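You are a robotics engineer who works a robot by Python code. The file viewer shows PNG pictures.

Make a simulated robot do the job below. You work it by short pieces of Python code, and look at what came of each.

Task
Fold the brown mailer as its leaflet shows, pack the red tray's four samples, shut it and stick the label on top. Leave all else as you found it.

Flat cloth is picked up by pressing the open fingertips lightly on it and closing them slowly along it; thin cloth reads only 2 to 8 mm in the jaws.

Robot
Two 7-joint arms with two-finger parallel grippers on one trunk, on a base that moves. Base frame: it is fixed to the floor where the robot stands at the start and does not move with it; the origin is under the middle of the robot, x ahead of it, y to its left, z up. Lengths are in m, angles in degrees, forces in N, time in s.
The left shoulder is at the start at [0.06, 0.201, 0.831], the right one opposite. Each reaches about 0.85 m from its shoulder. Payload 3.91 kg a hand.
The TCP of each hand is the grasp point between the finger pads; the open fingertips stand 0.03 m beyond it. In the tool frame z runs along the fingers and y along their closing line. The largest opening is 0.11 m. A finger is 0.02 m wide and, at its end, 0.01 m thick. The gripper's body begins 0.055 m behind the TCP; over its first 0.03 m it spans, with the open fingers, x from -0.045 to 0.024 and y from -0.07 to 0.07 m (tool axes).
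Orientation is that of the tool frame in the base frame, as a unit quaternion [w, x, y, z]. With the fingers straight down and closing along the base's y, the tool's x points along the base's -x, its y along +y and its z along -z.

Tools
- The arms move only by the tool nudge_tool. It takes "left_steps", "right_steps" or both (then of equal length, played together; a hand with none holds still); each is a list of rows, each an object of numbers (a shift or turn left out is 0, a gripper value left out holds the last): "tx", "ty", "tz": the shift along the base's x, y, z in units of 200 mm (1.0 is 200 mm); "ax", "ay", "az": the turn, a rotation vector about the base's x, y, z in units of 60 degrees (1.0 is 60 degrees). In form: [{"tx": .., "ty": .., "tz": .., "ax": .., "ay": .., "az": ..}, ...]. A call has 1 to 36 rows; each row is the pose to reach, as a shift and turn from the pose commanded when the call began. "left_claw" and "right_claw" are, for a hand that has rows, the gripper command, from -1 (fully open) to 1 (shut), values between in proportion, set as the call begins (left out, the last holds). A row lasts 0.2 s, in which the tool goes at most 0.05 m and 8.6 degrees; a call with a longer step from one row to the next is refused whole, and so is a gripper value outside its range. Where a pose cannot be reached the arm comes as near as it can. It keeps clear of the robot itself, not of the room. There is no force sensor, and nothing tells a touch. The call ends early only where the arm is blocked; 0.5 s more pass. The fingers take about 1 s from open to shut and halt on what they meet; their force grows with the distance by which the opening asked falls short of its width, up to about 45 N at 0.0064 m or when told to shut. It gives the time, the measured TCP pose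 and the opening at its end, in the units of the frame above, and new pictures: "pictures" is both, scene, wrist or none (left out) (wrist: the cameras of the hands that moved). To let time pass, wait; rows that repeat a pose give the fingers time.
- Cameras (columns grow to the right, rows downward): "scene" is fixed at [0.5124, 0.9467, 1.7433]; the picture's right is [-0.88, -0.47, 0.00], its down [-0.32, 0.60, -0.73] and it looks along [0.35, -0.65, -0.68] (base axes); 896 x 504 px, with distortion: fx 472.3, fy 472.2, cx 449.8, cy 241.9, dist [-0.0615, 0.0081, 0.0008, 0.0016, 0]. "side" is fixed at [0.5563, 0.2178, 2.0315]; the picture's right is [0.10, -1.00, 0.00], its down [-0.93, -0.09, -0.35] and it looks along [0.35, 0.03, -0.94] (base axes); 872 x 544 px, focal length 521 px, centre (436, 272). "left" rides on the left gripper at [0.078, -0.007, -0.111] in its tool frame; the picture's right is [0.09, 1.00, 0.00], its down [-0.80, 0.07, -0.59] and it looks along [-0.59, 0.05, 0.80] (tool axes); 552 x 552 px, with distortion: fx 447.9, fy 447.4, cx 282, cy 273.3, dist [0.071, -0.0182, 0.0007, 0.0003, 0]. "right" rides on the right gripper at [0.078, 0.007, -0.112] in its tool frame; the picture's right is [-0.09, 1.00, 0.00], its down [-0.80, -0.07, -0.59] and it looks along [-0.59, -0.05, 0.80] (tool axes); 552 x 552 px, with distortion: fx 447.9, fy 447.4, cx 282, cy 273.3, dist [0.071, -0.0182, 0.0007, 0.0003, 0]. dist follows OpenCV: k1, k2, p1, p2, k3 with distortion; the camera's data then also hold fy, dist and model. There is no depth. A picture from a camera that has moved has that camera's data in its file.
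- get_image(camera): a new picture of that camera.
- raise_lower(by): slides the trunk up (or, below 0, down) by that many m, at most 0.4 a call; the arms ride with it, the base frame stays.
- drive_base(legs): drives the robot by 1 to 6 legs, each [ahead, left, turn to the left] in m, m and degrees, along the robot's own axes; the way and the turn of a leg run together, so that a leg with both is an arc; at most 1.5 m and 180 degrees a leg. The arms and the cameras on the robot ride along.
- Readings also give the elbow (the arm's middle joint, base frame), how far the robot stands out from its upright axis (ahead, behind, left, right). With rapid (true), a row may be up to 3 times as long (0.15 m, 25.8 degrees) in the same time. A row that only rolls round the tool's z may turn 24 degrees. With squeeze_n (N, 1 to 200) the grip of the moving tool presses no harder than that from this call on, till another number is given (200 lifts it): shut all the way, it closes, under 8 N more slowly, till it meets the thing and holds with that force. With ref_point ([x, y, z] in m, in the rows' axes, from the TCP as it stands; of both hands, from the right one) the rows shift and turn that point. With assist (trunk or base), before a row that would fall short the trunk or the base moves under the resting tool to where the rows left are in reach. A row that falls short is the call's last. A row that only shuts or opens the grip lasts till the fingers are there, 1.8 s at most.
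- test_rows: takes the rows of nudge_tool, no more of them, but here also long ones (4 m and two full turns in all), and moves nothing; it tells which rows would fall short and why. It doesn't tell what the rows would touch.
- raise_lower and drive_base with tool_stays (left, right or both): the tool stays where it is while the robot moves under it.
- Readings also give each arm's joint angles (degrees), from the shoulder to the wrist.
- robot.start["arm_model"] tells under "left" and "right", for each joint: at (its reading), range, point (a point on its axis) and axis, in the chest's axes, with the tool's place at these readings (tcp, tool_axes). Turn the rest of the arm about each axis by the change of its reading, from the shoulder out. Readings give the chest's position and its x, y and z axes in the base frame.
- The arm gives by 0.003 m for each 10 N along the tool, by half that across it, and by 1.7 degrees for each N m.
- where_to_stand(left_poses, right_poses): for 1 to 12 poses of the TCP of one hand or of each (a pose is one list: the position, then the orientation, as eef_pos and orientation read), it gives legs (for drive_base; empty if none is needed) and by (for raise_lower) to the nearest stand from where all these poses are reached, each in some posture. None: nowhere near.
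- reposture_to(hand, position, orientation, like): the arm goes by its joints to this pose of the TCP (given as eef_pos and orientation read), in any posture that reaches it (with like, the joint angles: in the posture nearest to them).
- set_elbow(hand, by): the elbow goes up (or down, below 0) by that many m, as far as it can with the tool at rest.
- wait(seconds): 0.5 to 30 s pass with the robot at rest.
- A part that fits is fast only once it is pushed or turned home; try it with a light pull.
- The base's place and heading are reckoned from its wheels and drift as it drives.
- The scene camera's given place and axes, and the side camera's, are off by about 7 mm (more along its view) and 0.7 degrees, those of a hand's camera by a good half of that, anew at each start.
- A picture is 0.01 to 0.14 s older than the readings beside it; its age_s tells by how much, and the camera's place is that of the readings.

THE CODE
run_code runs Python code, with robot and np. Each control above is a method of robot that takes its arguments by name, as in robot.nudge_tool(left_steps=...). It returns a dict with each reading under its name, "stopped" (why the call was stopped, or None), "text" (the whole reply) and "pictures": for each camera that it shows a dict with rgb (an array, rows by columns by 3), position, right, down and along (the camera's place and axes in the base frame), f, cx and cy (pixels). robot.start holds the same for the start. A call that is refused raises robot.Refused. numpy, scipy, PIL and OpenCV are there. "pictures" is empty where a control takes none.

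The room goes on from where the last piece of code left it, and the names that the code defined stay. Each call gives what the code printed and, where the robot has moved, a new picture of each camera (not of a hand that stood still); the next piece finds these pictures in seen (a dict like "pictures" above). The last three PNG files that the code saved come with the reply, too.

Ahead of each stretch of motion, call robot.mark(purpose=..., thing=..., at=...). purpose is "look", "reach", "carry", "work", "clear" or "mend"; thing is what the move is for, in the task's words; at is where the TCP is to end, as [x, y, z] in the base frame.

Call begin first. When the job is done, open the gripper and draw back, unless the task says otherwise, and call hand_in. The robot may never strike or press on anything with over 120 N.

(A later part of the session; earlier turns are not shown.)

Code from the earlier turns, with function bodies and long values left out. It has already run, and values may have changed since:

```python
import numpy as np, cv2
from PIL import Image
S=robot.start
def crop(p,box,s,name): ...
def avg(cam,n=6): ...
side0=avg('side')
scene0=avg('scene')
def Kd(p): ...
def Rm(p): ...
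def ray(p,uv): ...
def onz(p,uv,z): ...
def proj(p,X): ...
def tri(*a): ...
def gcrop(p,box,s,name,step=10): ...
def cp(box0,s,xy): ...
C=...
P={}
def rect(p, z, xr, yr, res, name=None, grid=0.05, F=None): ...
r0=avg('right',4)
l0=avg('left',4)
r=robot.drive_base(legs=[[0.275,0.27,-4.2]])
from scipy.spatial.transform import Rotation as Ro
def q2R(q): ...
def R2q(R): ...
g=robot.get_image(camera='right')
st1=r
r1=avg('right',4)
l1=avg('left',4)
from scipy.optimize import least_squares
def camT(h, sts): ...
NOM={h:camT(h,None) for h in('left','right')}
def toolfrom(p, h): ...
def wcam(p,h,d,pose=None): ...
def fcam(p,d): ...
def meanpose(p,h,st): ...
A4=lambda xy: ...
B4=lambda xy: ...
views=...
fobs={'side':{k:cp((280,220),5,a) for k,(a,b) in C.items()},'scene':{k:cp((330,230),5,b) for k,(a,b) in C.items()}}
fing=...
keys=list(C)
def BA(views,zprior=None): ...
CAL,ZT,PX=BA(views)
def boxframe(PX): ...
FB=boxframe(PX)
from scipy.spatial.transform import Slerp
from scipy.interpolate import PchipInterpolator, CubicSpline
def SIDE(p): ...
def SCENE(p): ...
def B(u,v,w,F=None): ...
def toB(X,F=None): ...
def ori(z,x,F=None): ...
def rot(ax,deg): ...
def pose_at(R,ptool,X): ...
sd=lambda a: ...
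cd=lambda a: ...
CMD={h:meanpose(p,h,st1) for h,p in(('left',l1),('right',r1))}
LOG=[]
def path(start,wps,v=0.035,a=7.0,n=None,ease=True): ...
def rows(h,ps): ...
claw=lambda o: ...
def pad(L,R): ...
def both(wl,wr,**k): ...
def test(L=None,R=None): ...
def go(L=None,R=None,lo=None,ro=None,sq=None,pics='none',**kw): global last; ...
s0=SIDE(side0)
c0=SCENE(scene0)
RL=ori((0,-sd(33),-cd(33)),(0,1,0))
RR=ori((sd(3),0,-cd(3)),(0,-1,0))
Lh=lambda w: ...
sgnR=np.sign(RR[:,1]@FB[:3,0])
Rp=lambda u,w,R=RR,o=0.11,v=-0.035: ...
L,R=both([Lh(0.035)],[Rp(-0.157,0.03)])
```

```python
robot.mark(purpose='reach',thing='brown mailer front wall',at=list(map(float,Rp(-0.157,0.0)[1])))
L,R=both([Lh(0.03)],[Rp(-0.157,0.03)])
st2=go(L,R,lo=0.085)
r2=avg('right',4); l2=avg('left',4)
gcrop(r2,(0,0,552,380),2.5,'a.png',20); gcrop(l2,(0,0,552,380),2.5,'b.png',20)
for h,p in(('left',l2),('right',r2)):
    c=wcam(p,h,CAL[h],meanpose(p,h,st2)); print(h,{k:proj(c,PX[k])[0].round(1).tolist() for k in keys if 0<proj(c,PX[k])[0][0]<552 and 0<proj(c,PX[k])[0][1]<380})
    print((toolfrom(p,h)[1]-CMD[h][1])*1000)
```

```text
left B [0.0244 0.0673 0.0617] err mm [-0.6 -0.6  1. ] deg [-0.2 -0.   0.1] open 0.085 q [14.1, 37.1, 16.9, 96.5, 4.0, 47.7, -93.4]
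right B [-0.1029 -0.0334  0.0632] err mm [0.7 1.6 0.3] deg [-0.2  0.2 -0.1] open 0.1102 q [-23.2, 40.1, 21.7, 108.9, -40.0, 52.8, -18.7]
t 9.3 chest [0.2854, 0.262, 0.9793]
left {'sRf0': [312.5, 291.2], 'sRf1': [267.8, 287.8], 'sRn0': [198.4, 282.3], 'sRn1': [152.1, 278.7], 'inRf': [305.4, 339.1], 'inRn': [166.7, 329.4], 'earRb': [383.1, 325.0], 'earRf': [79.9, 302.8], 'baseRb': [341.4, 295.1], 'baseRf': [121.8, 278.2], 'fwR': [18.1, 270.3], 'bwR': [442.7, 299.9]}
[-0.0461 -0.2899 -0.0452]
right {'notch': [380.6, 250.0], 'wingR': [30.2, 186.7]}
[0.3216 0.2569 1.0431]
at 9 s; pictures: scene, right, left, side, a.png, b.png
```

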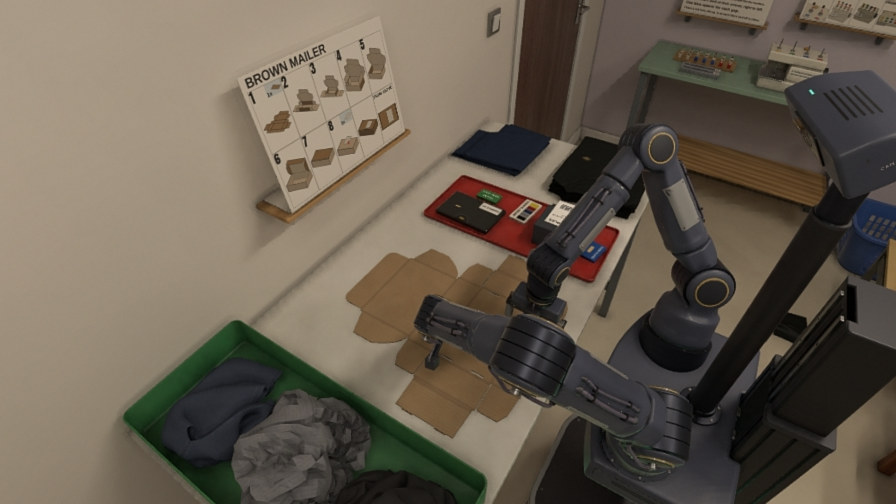

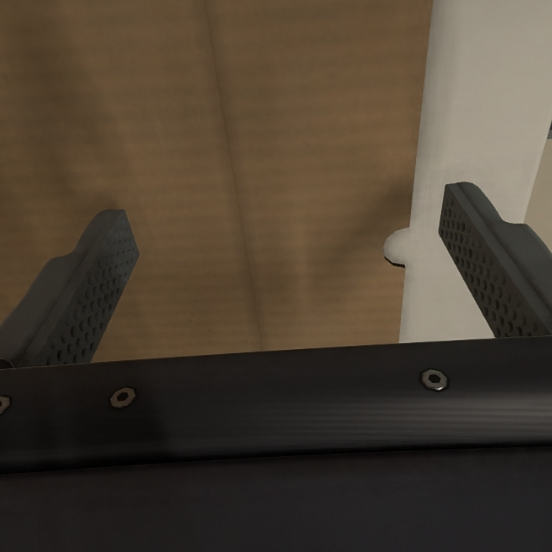

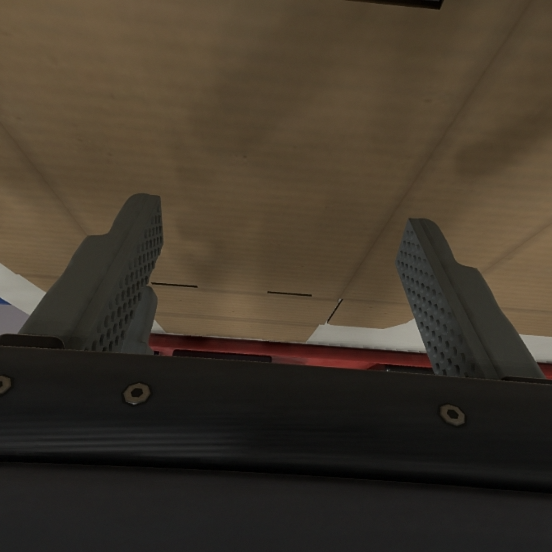

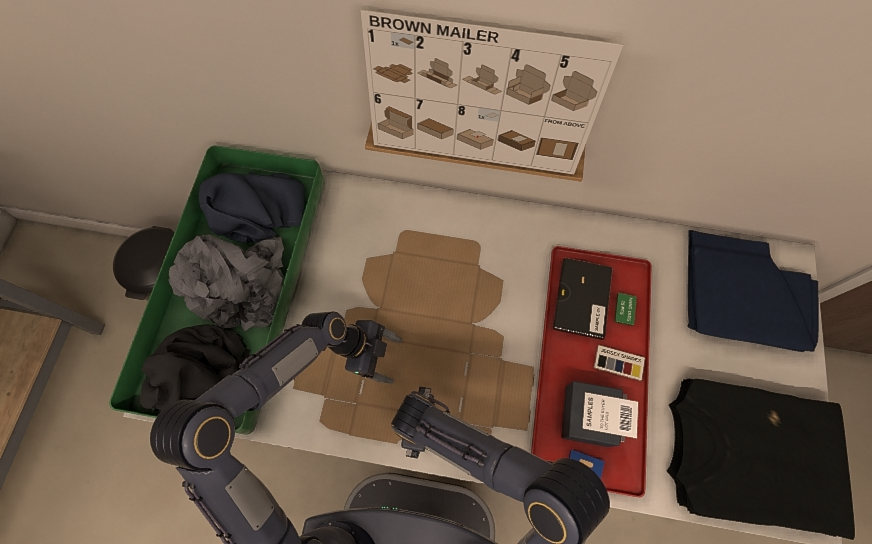

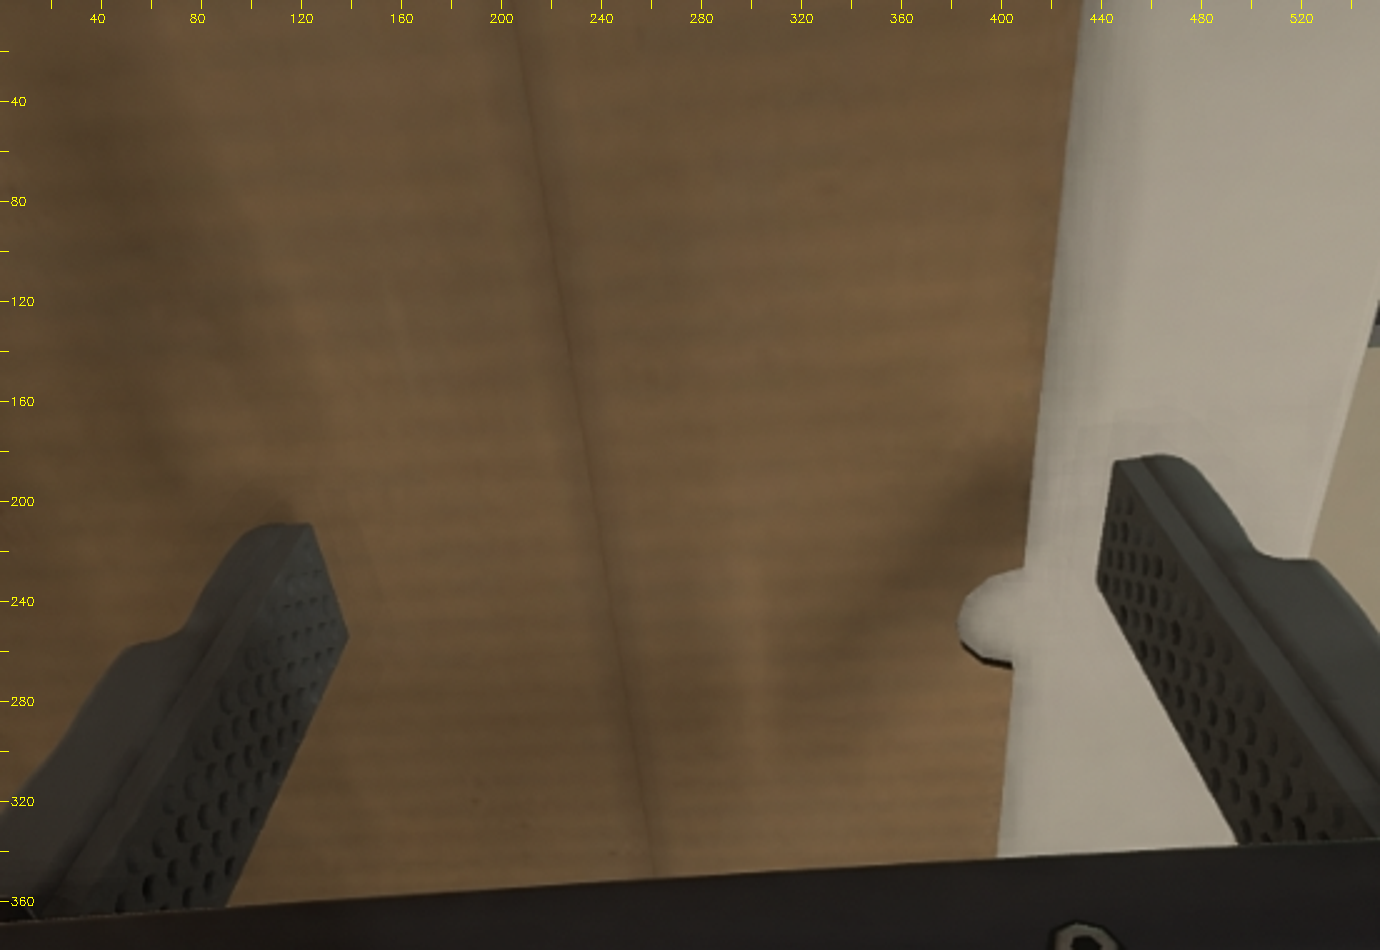

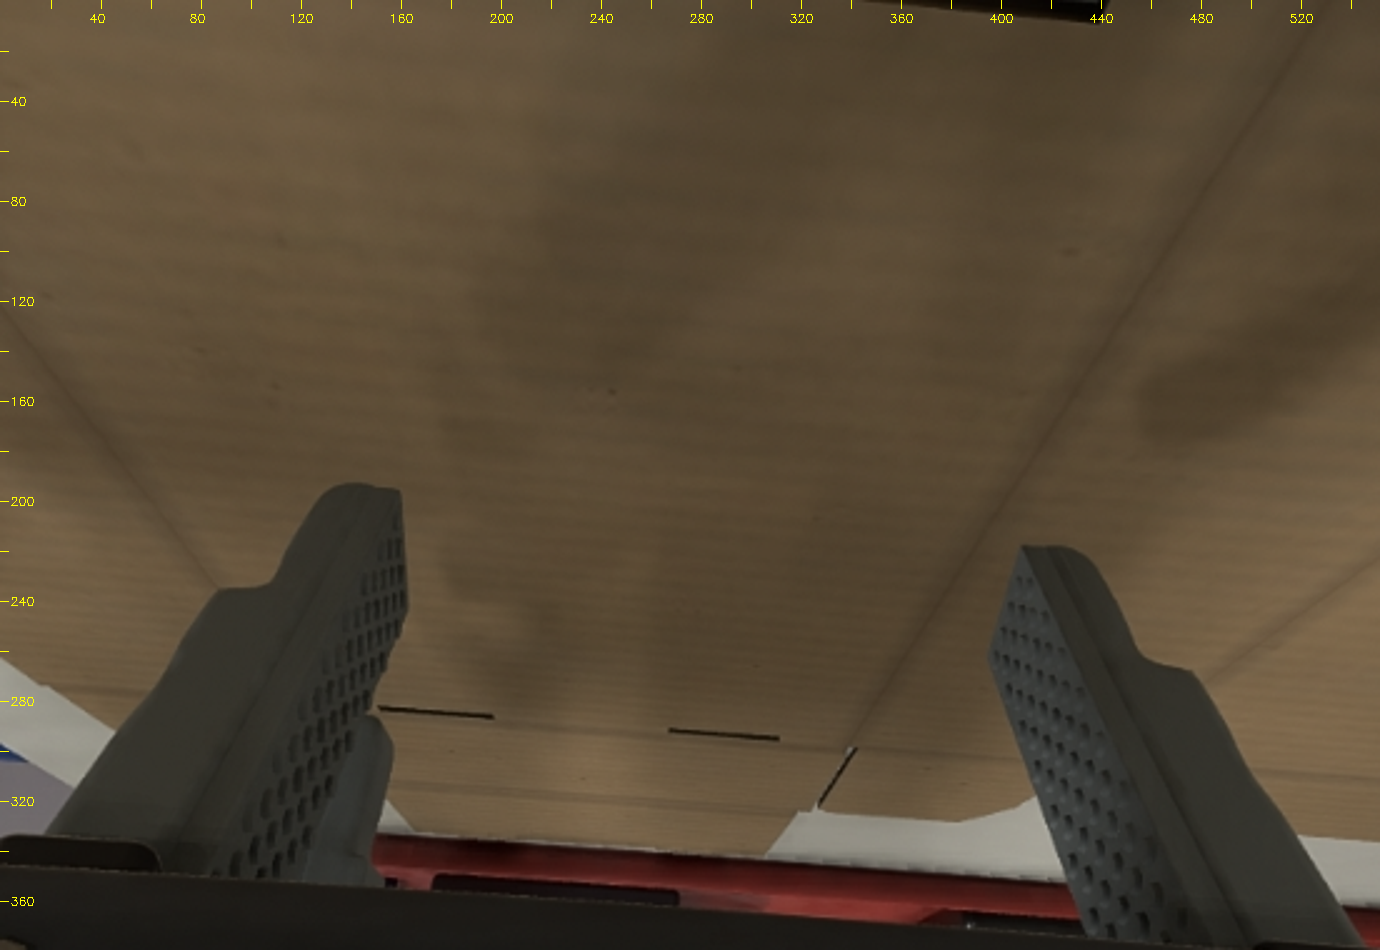

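```python
def pose3(p,h,st):
    R1,t1=toolfrom(p,h); R2=q2R(st[h+'_orientation']); t2=np.array(st[h+'_eef_pos'])
    return Ro.from_matrix([R1,R2]).mean().as_matrix(),(t1+t2)/2
A25=lambda xy:cp((0,0),2.5,xy)
views.append(dict(h='left',p=l2,pose=pose3(l2,'left',st2),obs={k:A25(v) for k,v in dict(sRf0=(779,738),sRf1=(669,730),sRn0=(494,716),sRn1=(378,708),inRf=(765,855),inRn=(414,831),earRb=(959,822),baseRb=(855,748),fwR=(48,685)).items()}))
views.append(dict(h='right',p=r2,pose=pose3(r2,'right',st2),obs={'notch':A25((958,622))}))
CAL,ZT,PX=BA(views); FB2=boxframe(PX); print(FB2,FB)
c=wcam(r2,'right',CAL['right'],pose3(r2,'right',st2))
for z in (ZT-0.002,ZT,ZT+0.002):
    print(z,[toB(onz(c,A25(p),z),FB2).round(4).tolist() for p in [(1082,2),(1024,567),(1012,670),(998,855),(958,622),(520,5),(655,870)]])
for h in CMD: print(h,toB(CMD[h][1],FB2))
```

```text
rms 0.5 z 0.8005 +- 0.0012 fg [-0.0006 -0.0005] xy sd [0.0009 0.0009]
l [ 0.0026 -0.0001  0.0029] [ 0.39  0.6  -0.43]
r [ 0.0017 -0.0006  0.0013] [ 0.04  0.03 -0.04]
side [ 0.0044 -0.0019  0.0014] [-0.04 -0.09  0.05]
scene [-0.0124  0.0019  0.0072] [ 0.04 -0.01 -0.25]
[[ 0.9974  0.072   0.      0.7513]
 [-0.072   0.9974  0.      0.2861]
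 [ 0.      0.      1.      0.8005]
 [ 0.      0.      0.      1.    ]] [[ 0.9974  0.0722  0.      0.7522]
 [-0.0722  0.9974  0.      0.2865]
 [ 0.      0.      1.      0.7988]
 [ 0.      0.      0.      1.    ]]
0.798471934894603 [[-0.1523, -0.0923, -0.002], [-0.1523, -0.0084, -0.002], [-0.1518, 0.0139, -0.002], [-0.1523, 0.0624, -0.002], [-0.1415, 0.0026, -0.002], [-0.0794, -0.0983, -0.002], [-0.0785, 0.0645, -0.002]]
0.800471934894603 [[-0.1518, -0.0925, 0.0], [-0.1518, -0.0096, 0.0], [-0.1514, 0.0124, 0.0], [-0.1519, 0.0604, 0.0], [-0.1412, 0.0012, 0.0], [-0.0798, -0.0985, 0.0], [-0.0789, 0.0625, 0.0]]
0.802471934894603 [[-0.1514, -0.0927, 0.002], [-0.1514, -0.0108, 0.002], [-0.151, 0.011, 0.002], [-0.1514, 0.0584, 0.002], [-0.1408, -0.0001, 0.002], [-0.0802, -0.0987, 0.002], [-0.0793, 0.0604, 0.002]]
left [0.0258 0.0684 0.059 ]
right [-0.1028 -0.0345  0.0612]
at 9 s; pictures: none, as the robot has not moved
```

```python
FB=FB2.copy(); FB[2,3]=0.801
RL=ori((0,-sd(33),-cd(33)),(0,1,0)); RR=ori((sd(3),0,-cd(3)),(0,-1,0))
robot.mark(purpose='reach',thing='brown mailer front wall',at=list(map(float,Rp(-0.156,-0.002,RR)[1])))
L=path(CMD['left'],[Lh(0.004),Lh(-0.005)],v=0.008,n=6); R=path(CMD['right'],[Rp(-0.156,0.004,RR),Rp(-0.156,-0.0022,RR)],v=0.008,n=6)
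st=go(L,R)
r3=avg('right',3); l3=avg('left',3)
for h,p in(('left',l3),('right',r3)): print(h,(toolfrom(p,h)[1]-CMD[h][1])@FB[:3,:3]*1000)
gcrop(r3,(380,140,520,280),7,'a.png',10)
```

```text
left B [0.0258 0.069  0.0327] err mm [0.8 1.  7.1] deg [-0.4 -0.1 -0.1] open 0.0849 q [15.4, 40.4, 16.7, 97.1, 3.6, 44.4, -95.3]
right B [-0.1025 -0.0347  0.0314] err mm [0.2 0.3 0.8] deg [-0.2  0.2 -0. ] open 0.1102 q [-23.3, 43.3, 19.4, 110.4, -42.9, 48.4, -16.8]
t 10.9 chest [0.2851, 0.2631, 0.9802]
left [0.8986 0.7859 4.7747]
right [ 0.0608 -1.8219  1.8012]
at 11 s; pictures: scene, right, left, side, a.png
```

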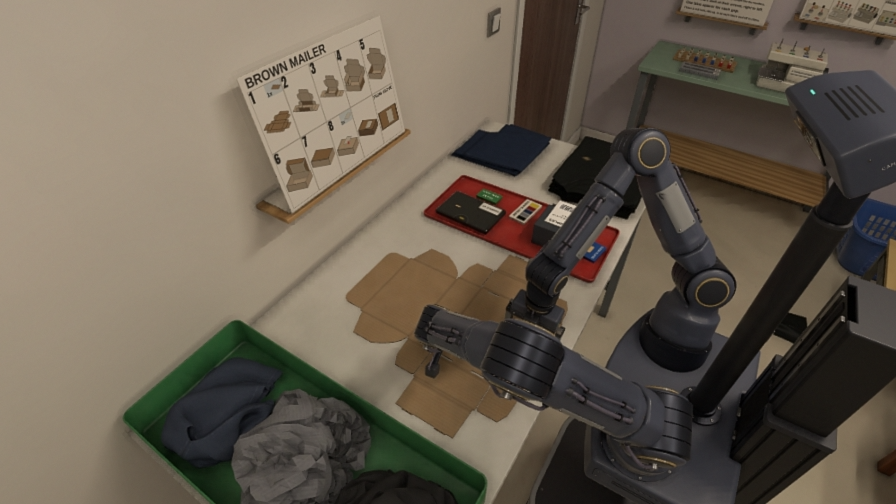

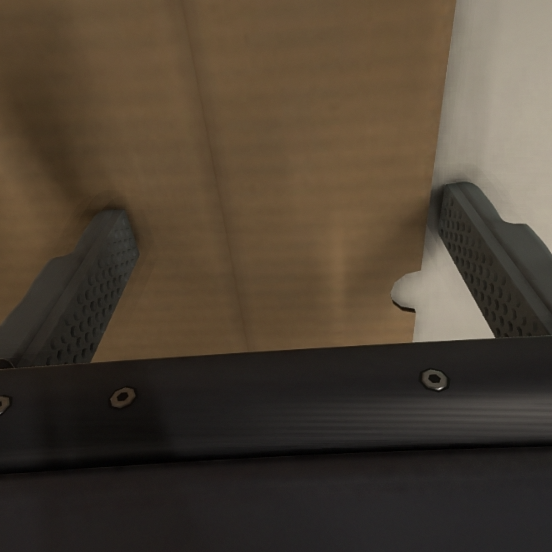

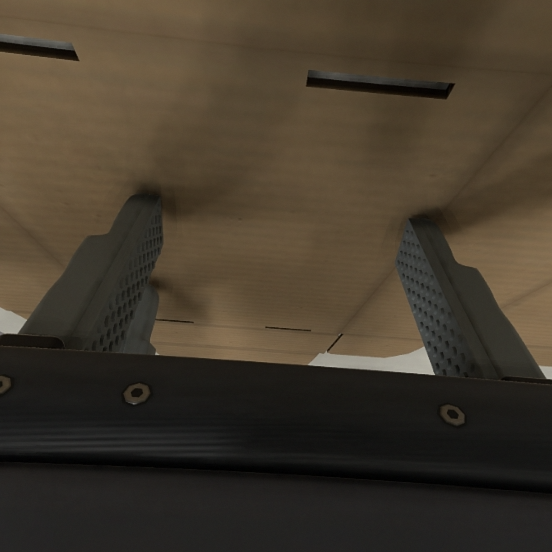

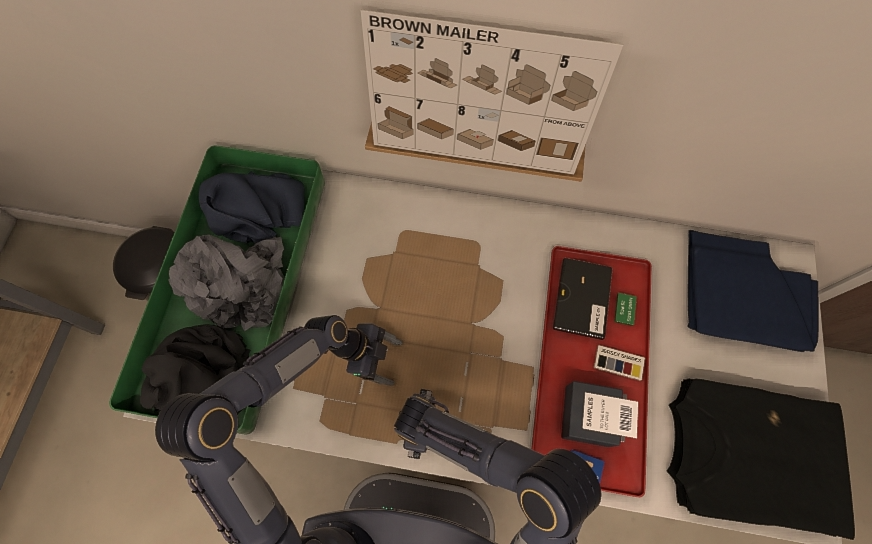

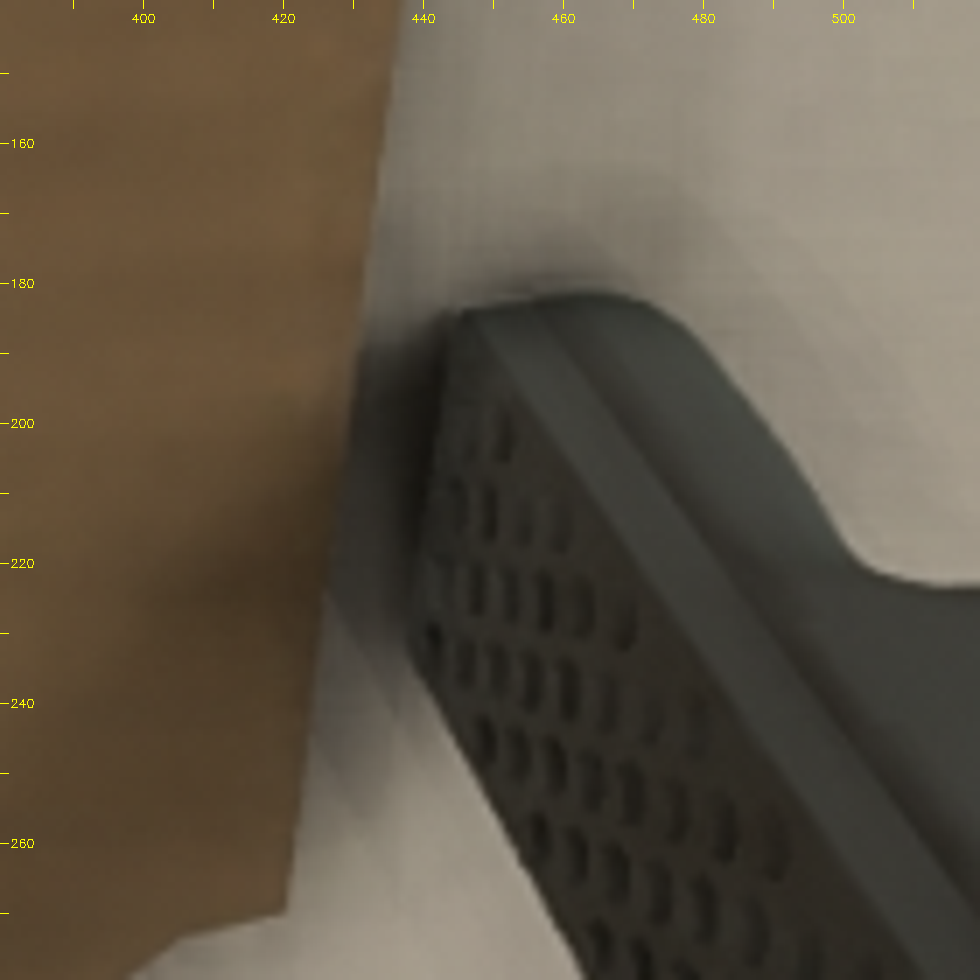

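```python
robot.mark(purpose='work',thing='brown mailer front wall',at=list(map(float,Rp(-0.156,-0.0027,RR)[1])))
p=Rp(-0.156,-0.0027,RR)
st=go(None,[p,p,p],ro=0.086,sq=3)
r4=avg('right',3); print((toolfrom(r4,'right')[1]-CMD['right'][1])@FB[:3,:3]*1000)
gcrop(r4,(360,140,500,320),6,'a.png',10)
```

```text
left B [0.0259 0.069  0.0327] err mm [0.9 1.1 7.1] deg [-0.4 -0.1 -0.1] open 0.0849 q [15.5, 40.4, 16.8, 97.0, 3.7, 44.4, -95.3]
right B [-0.1054 -0.0355  0.0312] err mm [-2.8 -0.5  1.1] deg [-0.1  0.4 -0.1] open 0.0977 q [-23.2, 43.2, 19.4, 110.6, -42.7, 48.2, -16.7]
t 16.5 chest [0.2849, 0.2631, 0.98]
[-1.7824 -1.6561  1.2485]
at 17 s; pictures: scene, right, side, a.png
```

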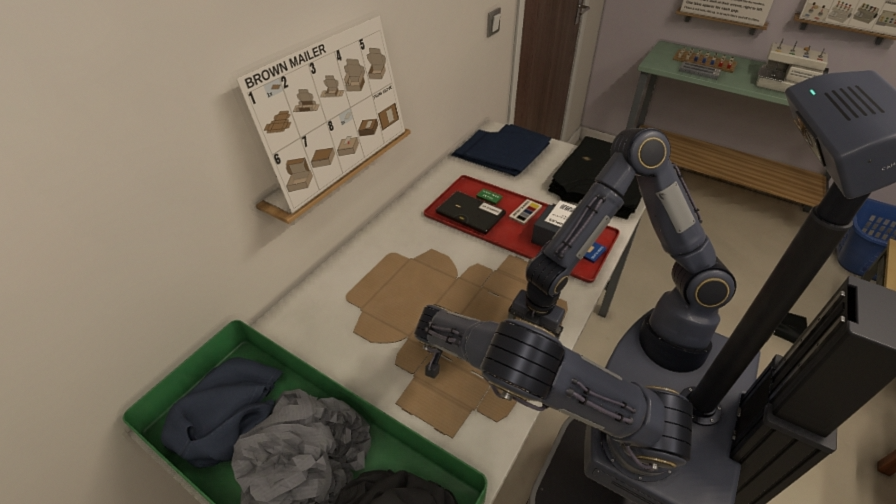

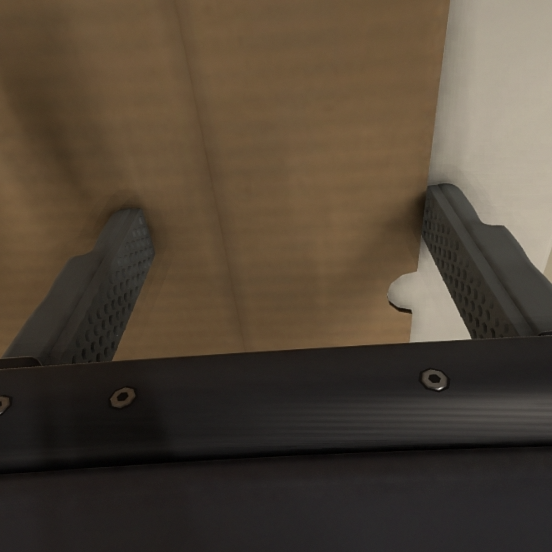

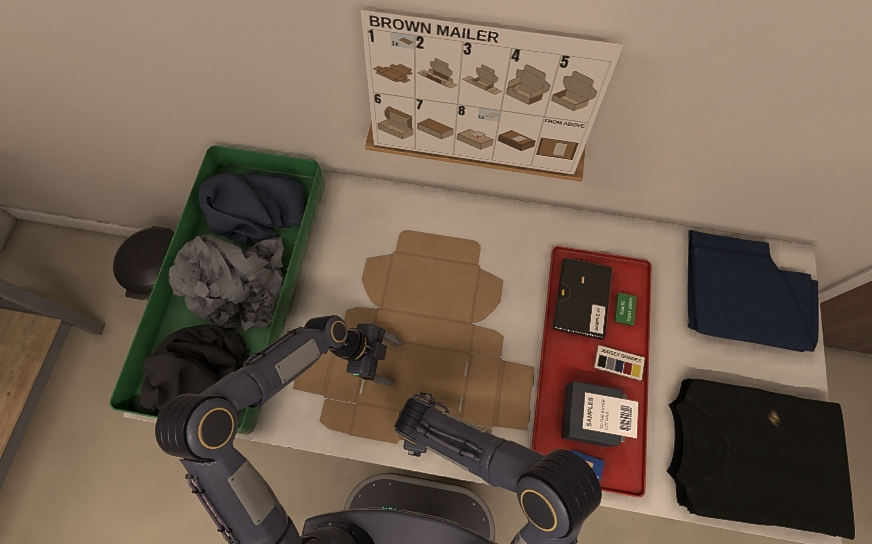

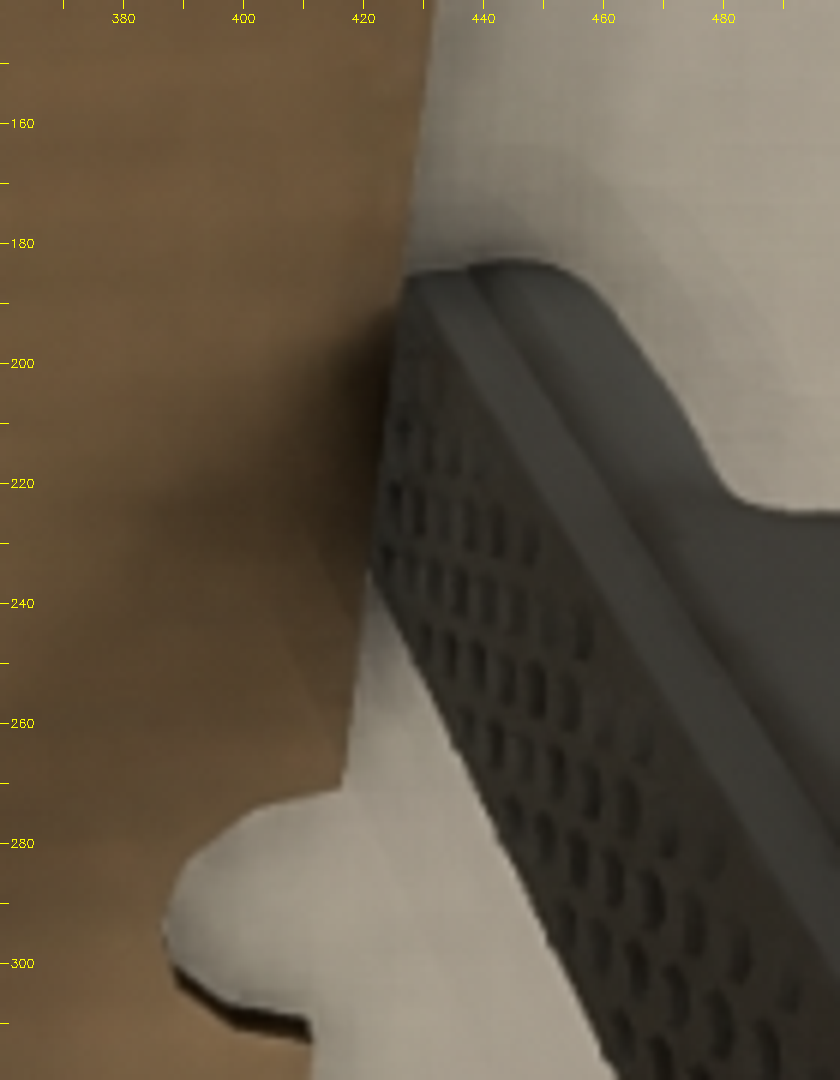

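```python
def Rt(a): return ori((sd(a),0,-cd(a)),(0,-1,0))
def arcF(ph,r,tilt,o): return Rp(-0.079-r*cd(ph),-0.0022+r*sd(ph),Rt(tilt),o)
wp=[arcF(ph,0.0708,3+ph*0.2,0.0977) for ph in np.arange(4,45,4)]
robot.mark(purpose='work',thing='brown mailer front wall',at=list(map(float,wp[-1][1])))
st=go(None,path(CMD['right'],wp,v=0.007))
```

```text
left B [0.0263 0.0692 0.0327] err mm [1.3 1.3 7.1] deg [-0.4 -0.   0.1] open 0.0846 q [15.5, 40.3, 16.8, 97.1, 3.7, 44.3, -95.2]
right B [-0.0862 -0.0341  0.0866] err mm [2.1 0.9 0.3] deg [-0.1  0.1 -0.1] open 0.0867 q [-27.1, 35.4, 19.2, 110.8, -45.4, 50.8, -14.3]
t 19.6 chest [0.2852, 0.263, 0.98]
at 20 s; pictures: scene, right, side
```

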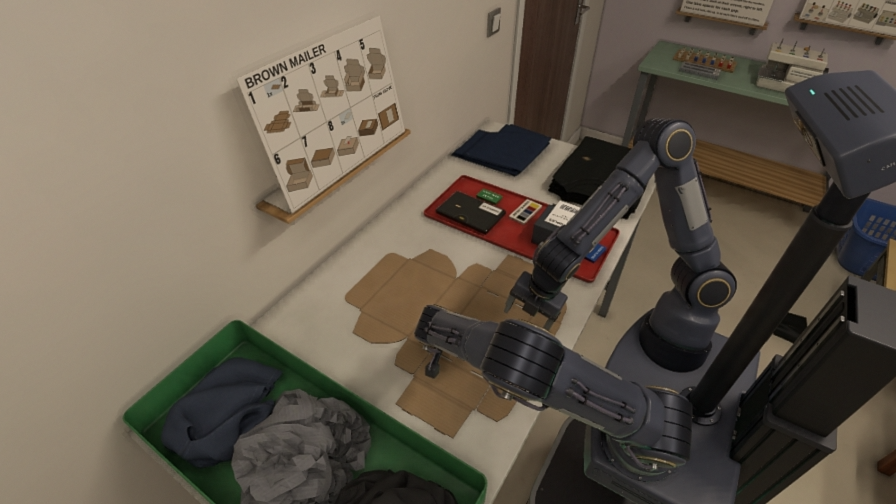

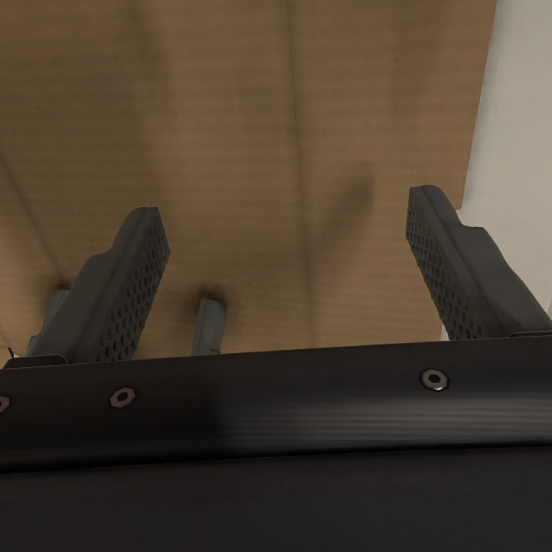

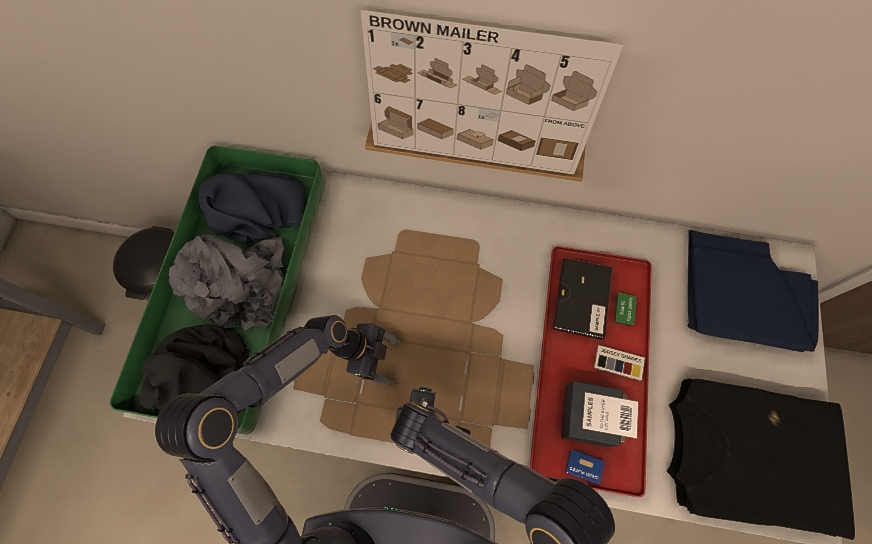

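```python
def snap(cams=('left','right','side','scene'),n=3):
    o={}
    for c in cams:
        p=avg(c,n)
        if c in('left','right'): o[c]=wcam(p,c,CAL[c],pose3(p,c,last))
        else: o[c]=fcam(p,CAL[c])
    return o
def HT(R=np.eye(3),t=(0,0,0)):
    M=np.eye(4); M[:3,:3]=R; M[:3,3]=t; return M
def hinge(p,ax,deg):
    R=rot(ax,deg); p=np.array(p,float); return HT(R,p-R@p)
TH=0.0016
def model(A):
    g=lambda k:A.get(k,0); w=-TH/2; out={}
    def add(n,M,pts): out[n]=(M,np.array([[a,b,0,1] for a,b in pts]))
    add('base',np.eye(4),[(-.079,-.1235),(-.079,.1235),(.079,.1235),(.079,-.1235)])
    Mf=hinge((-.079,0,w),(0,1,0),g('f')); add('f',Mf,[(-.079,-.1207),(-.1513,-.1207),(-.1513,-.011),(-.141,0),(-.1513,.011),(-.1513,.1207),(-.079,.1207)])
    Mb=hinge((.079,0,w),(0,-1,0),g('b')); add('b',Mb,[(.079,-.1207),(.152,-.1207),(.152,.1207),(.079,.1207)])
    Ml=Mb@hinge((.152,0,w),(0,-1,0),g('l')); add('l',Ml,[(.152,-.112),(.305,-.112),(.305,.112),(.152,.112)])
    Mt=Ml@hinge((.305,0,w),(0,-1,0),g('t')); add('t',Mt,[(.305,-.107),(.355,-.107),(.366,-.102),(.371,-.091),(.371,.091),(.366,.102),(.355,.107),(.305,.107)])
    for s,n in((1,'L'),(-1,'R')):
        add('ef'+n,Mf@hinge((0,s*.1207,w),(s,0,0),g('ef'+n)),[(-.082,s*.1207),(-.082,s*.192),(-.086,s*.1954),(-.134,s*.1954),(-.1465,s*.171),(-.1495,s*.1207)])
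        add('eb'+n,Mb@hinge((0,s*.1207,w),(s,0,0),g('eb'+n)),[(.082,s*.1207),(.082,s*.192),(.086,s*.1954),(.134,s*.1954),(.1465,s*.171),(.1495,s*.1207)])
        Ms=hinge((0,s*.1235,w),(s,0,0),g('s'+n)); add('s'+n,Ms,[(-.0803,s*.1235),(-.0803,s*.1975),(.0803,s*.1975),(.0803,s*.1235)])
        Mi=Ms@hinge((0,s*.1975,w),(s,0,0),g('i'+n)/2)@hinge((0,s*.203,w),(s,0,0),g('i'+n)/2)
        add('i'+n,Mi,[(-.076,s*.203),(-.0733,s*.2748),(.0733,s*.2748),(.076,s*.203)])
        add('w'+n,Ml@hinge((0,s*.112,w),(s,0,0),g('w'+n)),[(.155,s*.113),(.158,s*.126),(.168,s*.142),(.19,s*.16),(.22,s*.176),(.278,s*.176),(.30,s*.113)])
    return {k:(pts@M.T)[:,:3] for k,(M,pts) in out.items()}
def overlay(c,A,name,box=None,s=2,F=None,only=None,extra=(),gam=1.0):
    F=FB if F is None else F
    H,W=c['rgb'].shape[:2]; box=box or (0,0,W,H)
    im=np.array(Image.fromarray(c['rgb']).crop(box).resize((int((box[2]-box[0])*s),int((box[3]-box[1])*s)),Image.BICUBIC))
    if gam!=1: im=(255*(im/255.)**gam).astype(np.uint8)
    polys=[] if A is None else [(np.r_[p,p[:1]]@F[:3,:3].T+F[:3,3]) for k,p in model(A).items() if only is None or k in only]
    for X in polys+[np.array(e) for e in extra]:
        for a,b in zip(X,X[1:]):
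            Q=a+(b-a)*np.linspace(0,1,25)[:,None]; cc=(Q-c['position'])@Rm(c).T
            ok=(cc[:,2]>0.01)&(np.hypot(cc[:,0],cc[:,1])<1.3*cc[:,2]); uv=(proj(c,Q)+.5-box[:2])*s
            for i in range(0,24,2):
                if ok[i] and ok[i+1]: cv2.line(im,tuple(np.round(uv[i]*16).astype(int).tolist()),tuple(np.round(uv[i+1]*16).astype(int).tolist()),(0,255,255),1,cv2.LINE_AA,4)
    if name: Image.fromarray(im).save(name)
    return im
V=snap()
overlay(V['right'],{},'a.png',(0,0,552,380),2.3); overlay(V['side'],{},'b.png',(280,220,550,470),4.5); overlay(V['scene'],{},'c.png',(330,230,600,450),4.5)
```

```text
at 20 s; pictures: a.png, b.png, c.png
```

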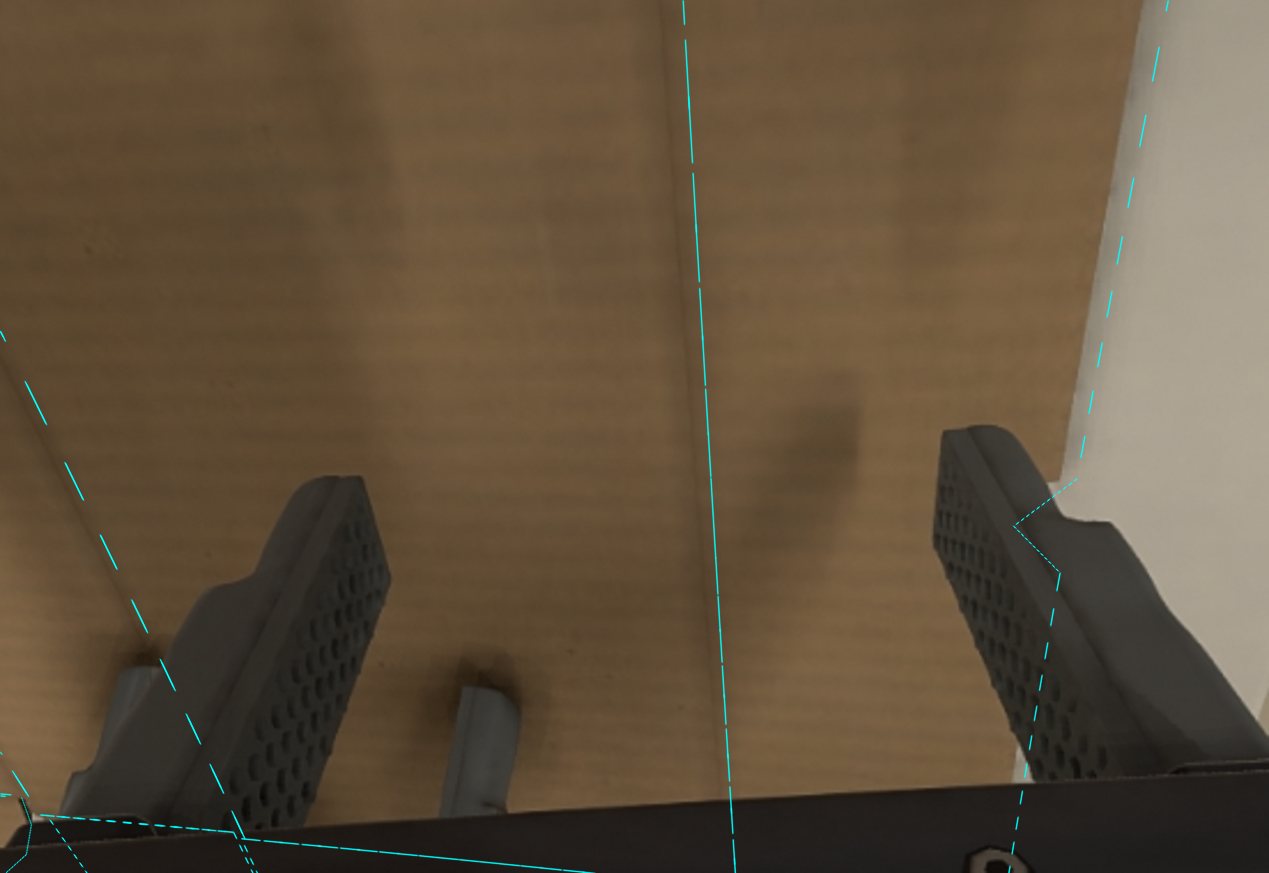

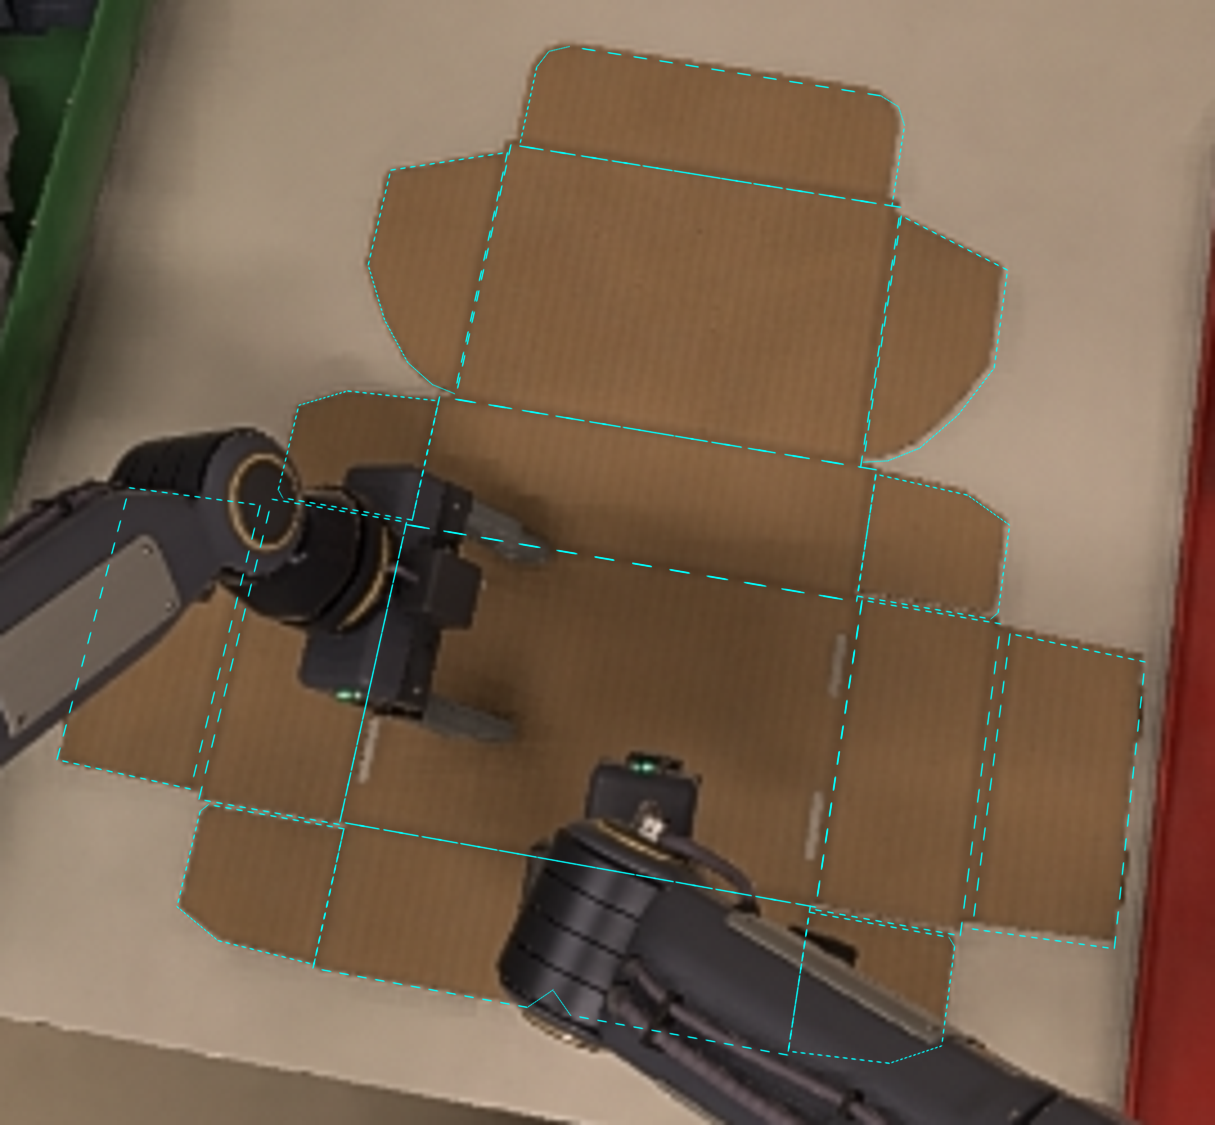

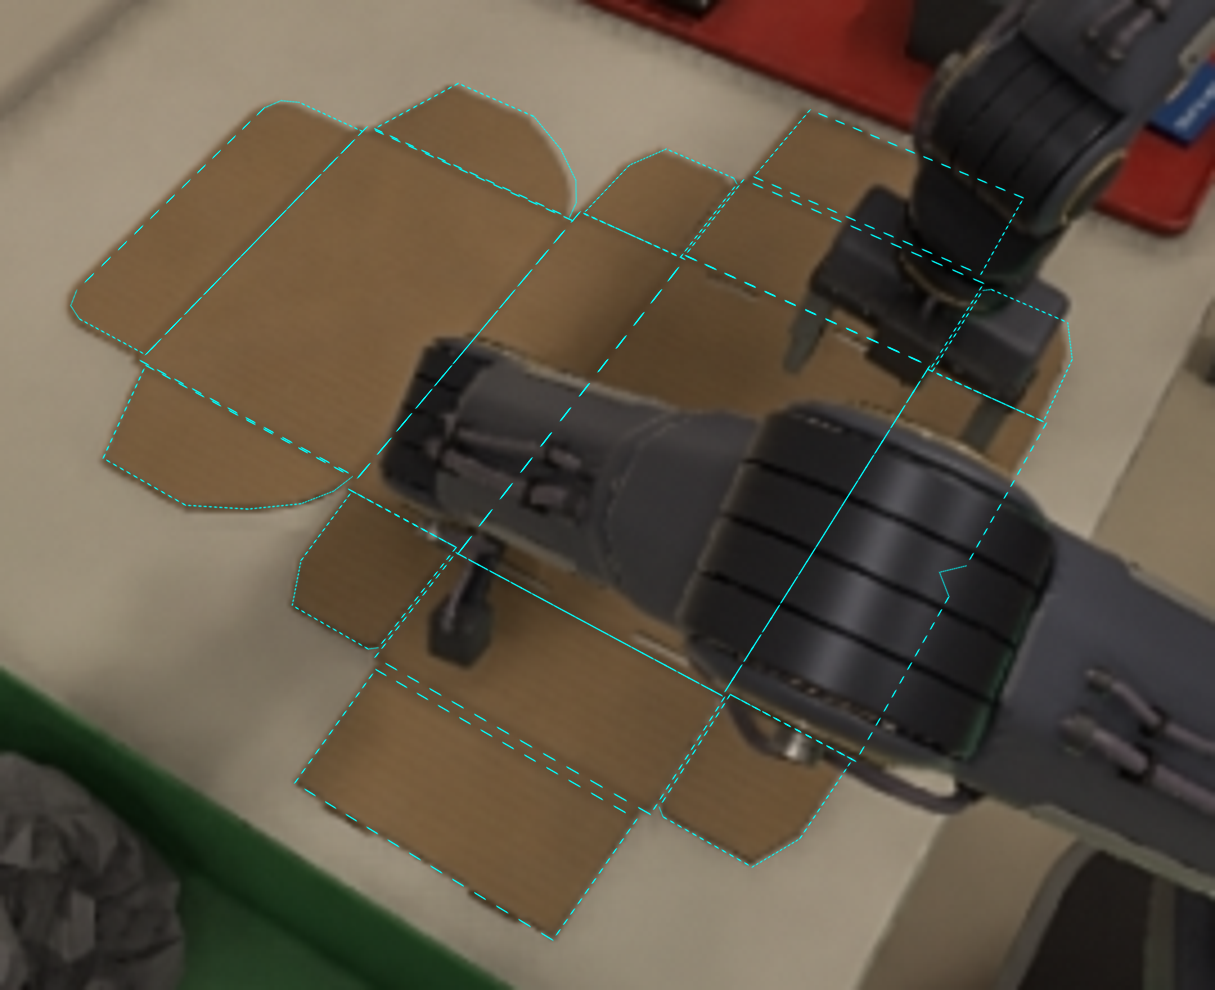

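```python
q=dict(V['left']); q['rgb']=(255*(q['rgb']/255.)**0.55).astype(np.uint8); gcrop(q,(295,55,465,115),8,'a.png',10)
q=dict(r4); q['rgb']=(255*(q['rgb']/255.)**0.6).astype(np.uint8); gcrop(q,(375,255,435,325),14,'b.png',5)
q=dict(V['left']); q['rgb']=(255*(q['rgb']/255.)**0.6).astype(np.uint8); gcrop(q,(0,150,300,370),4,'c.png',10)
```

```text
at 20 s; pictures: a.png, b.png, c.png
```

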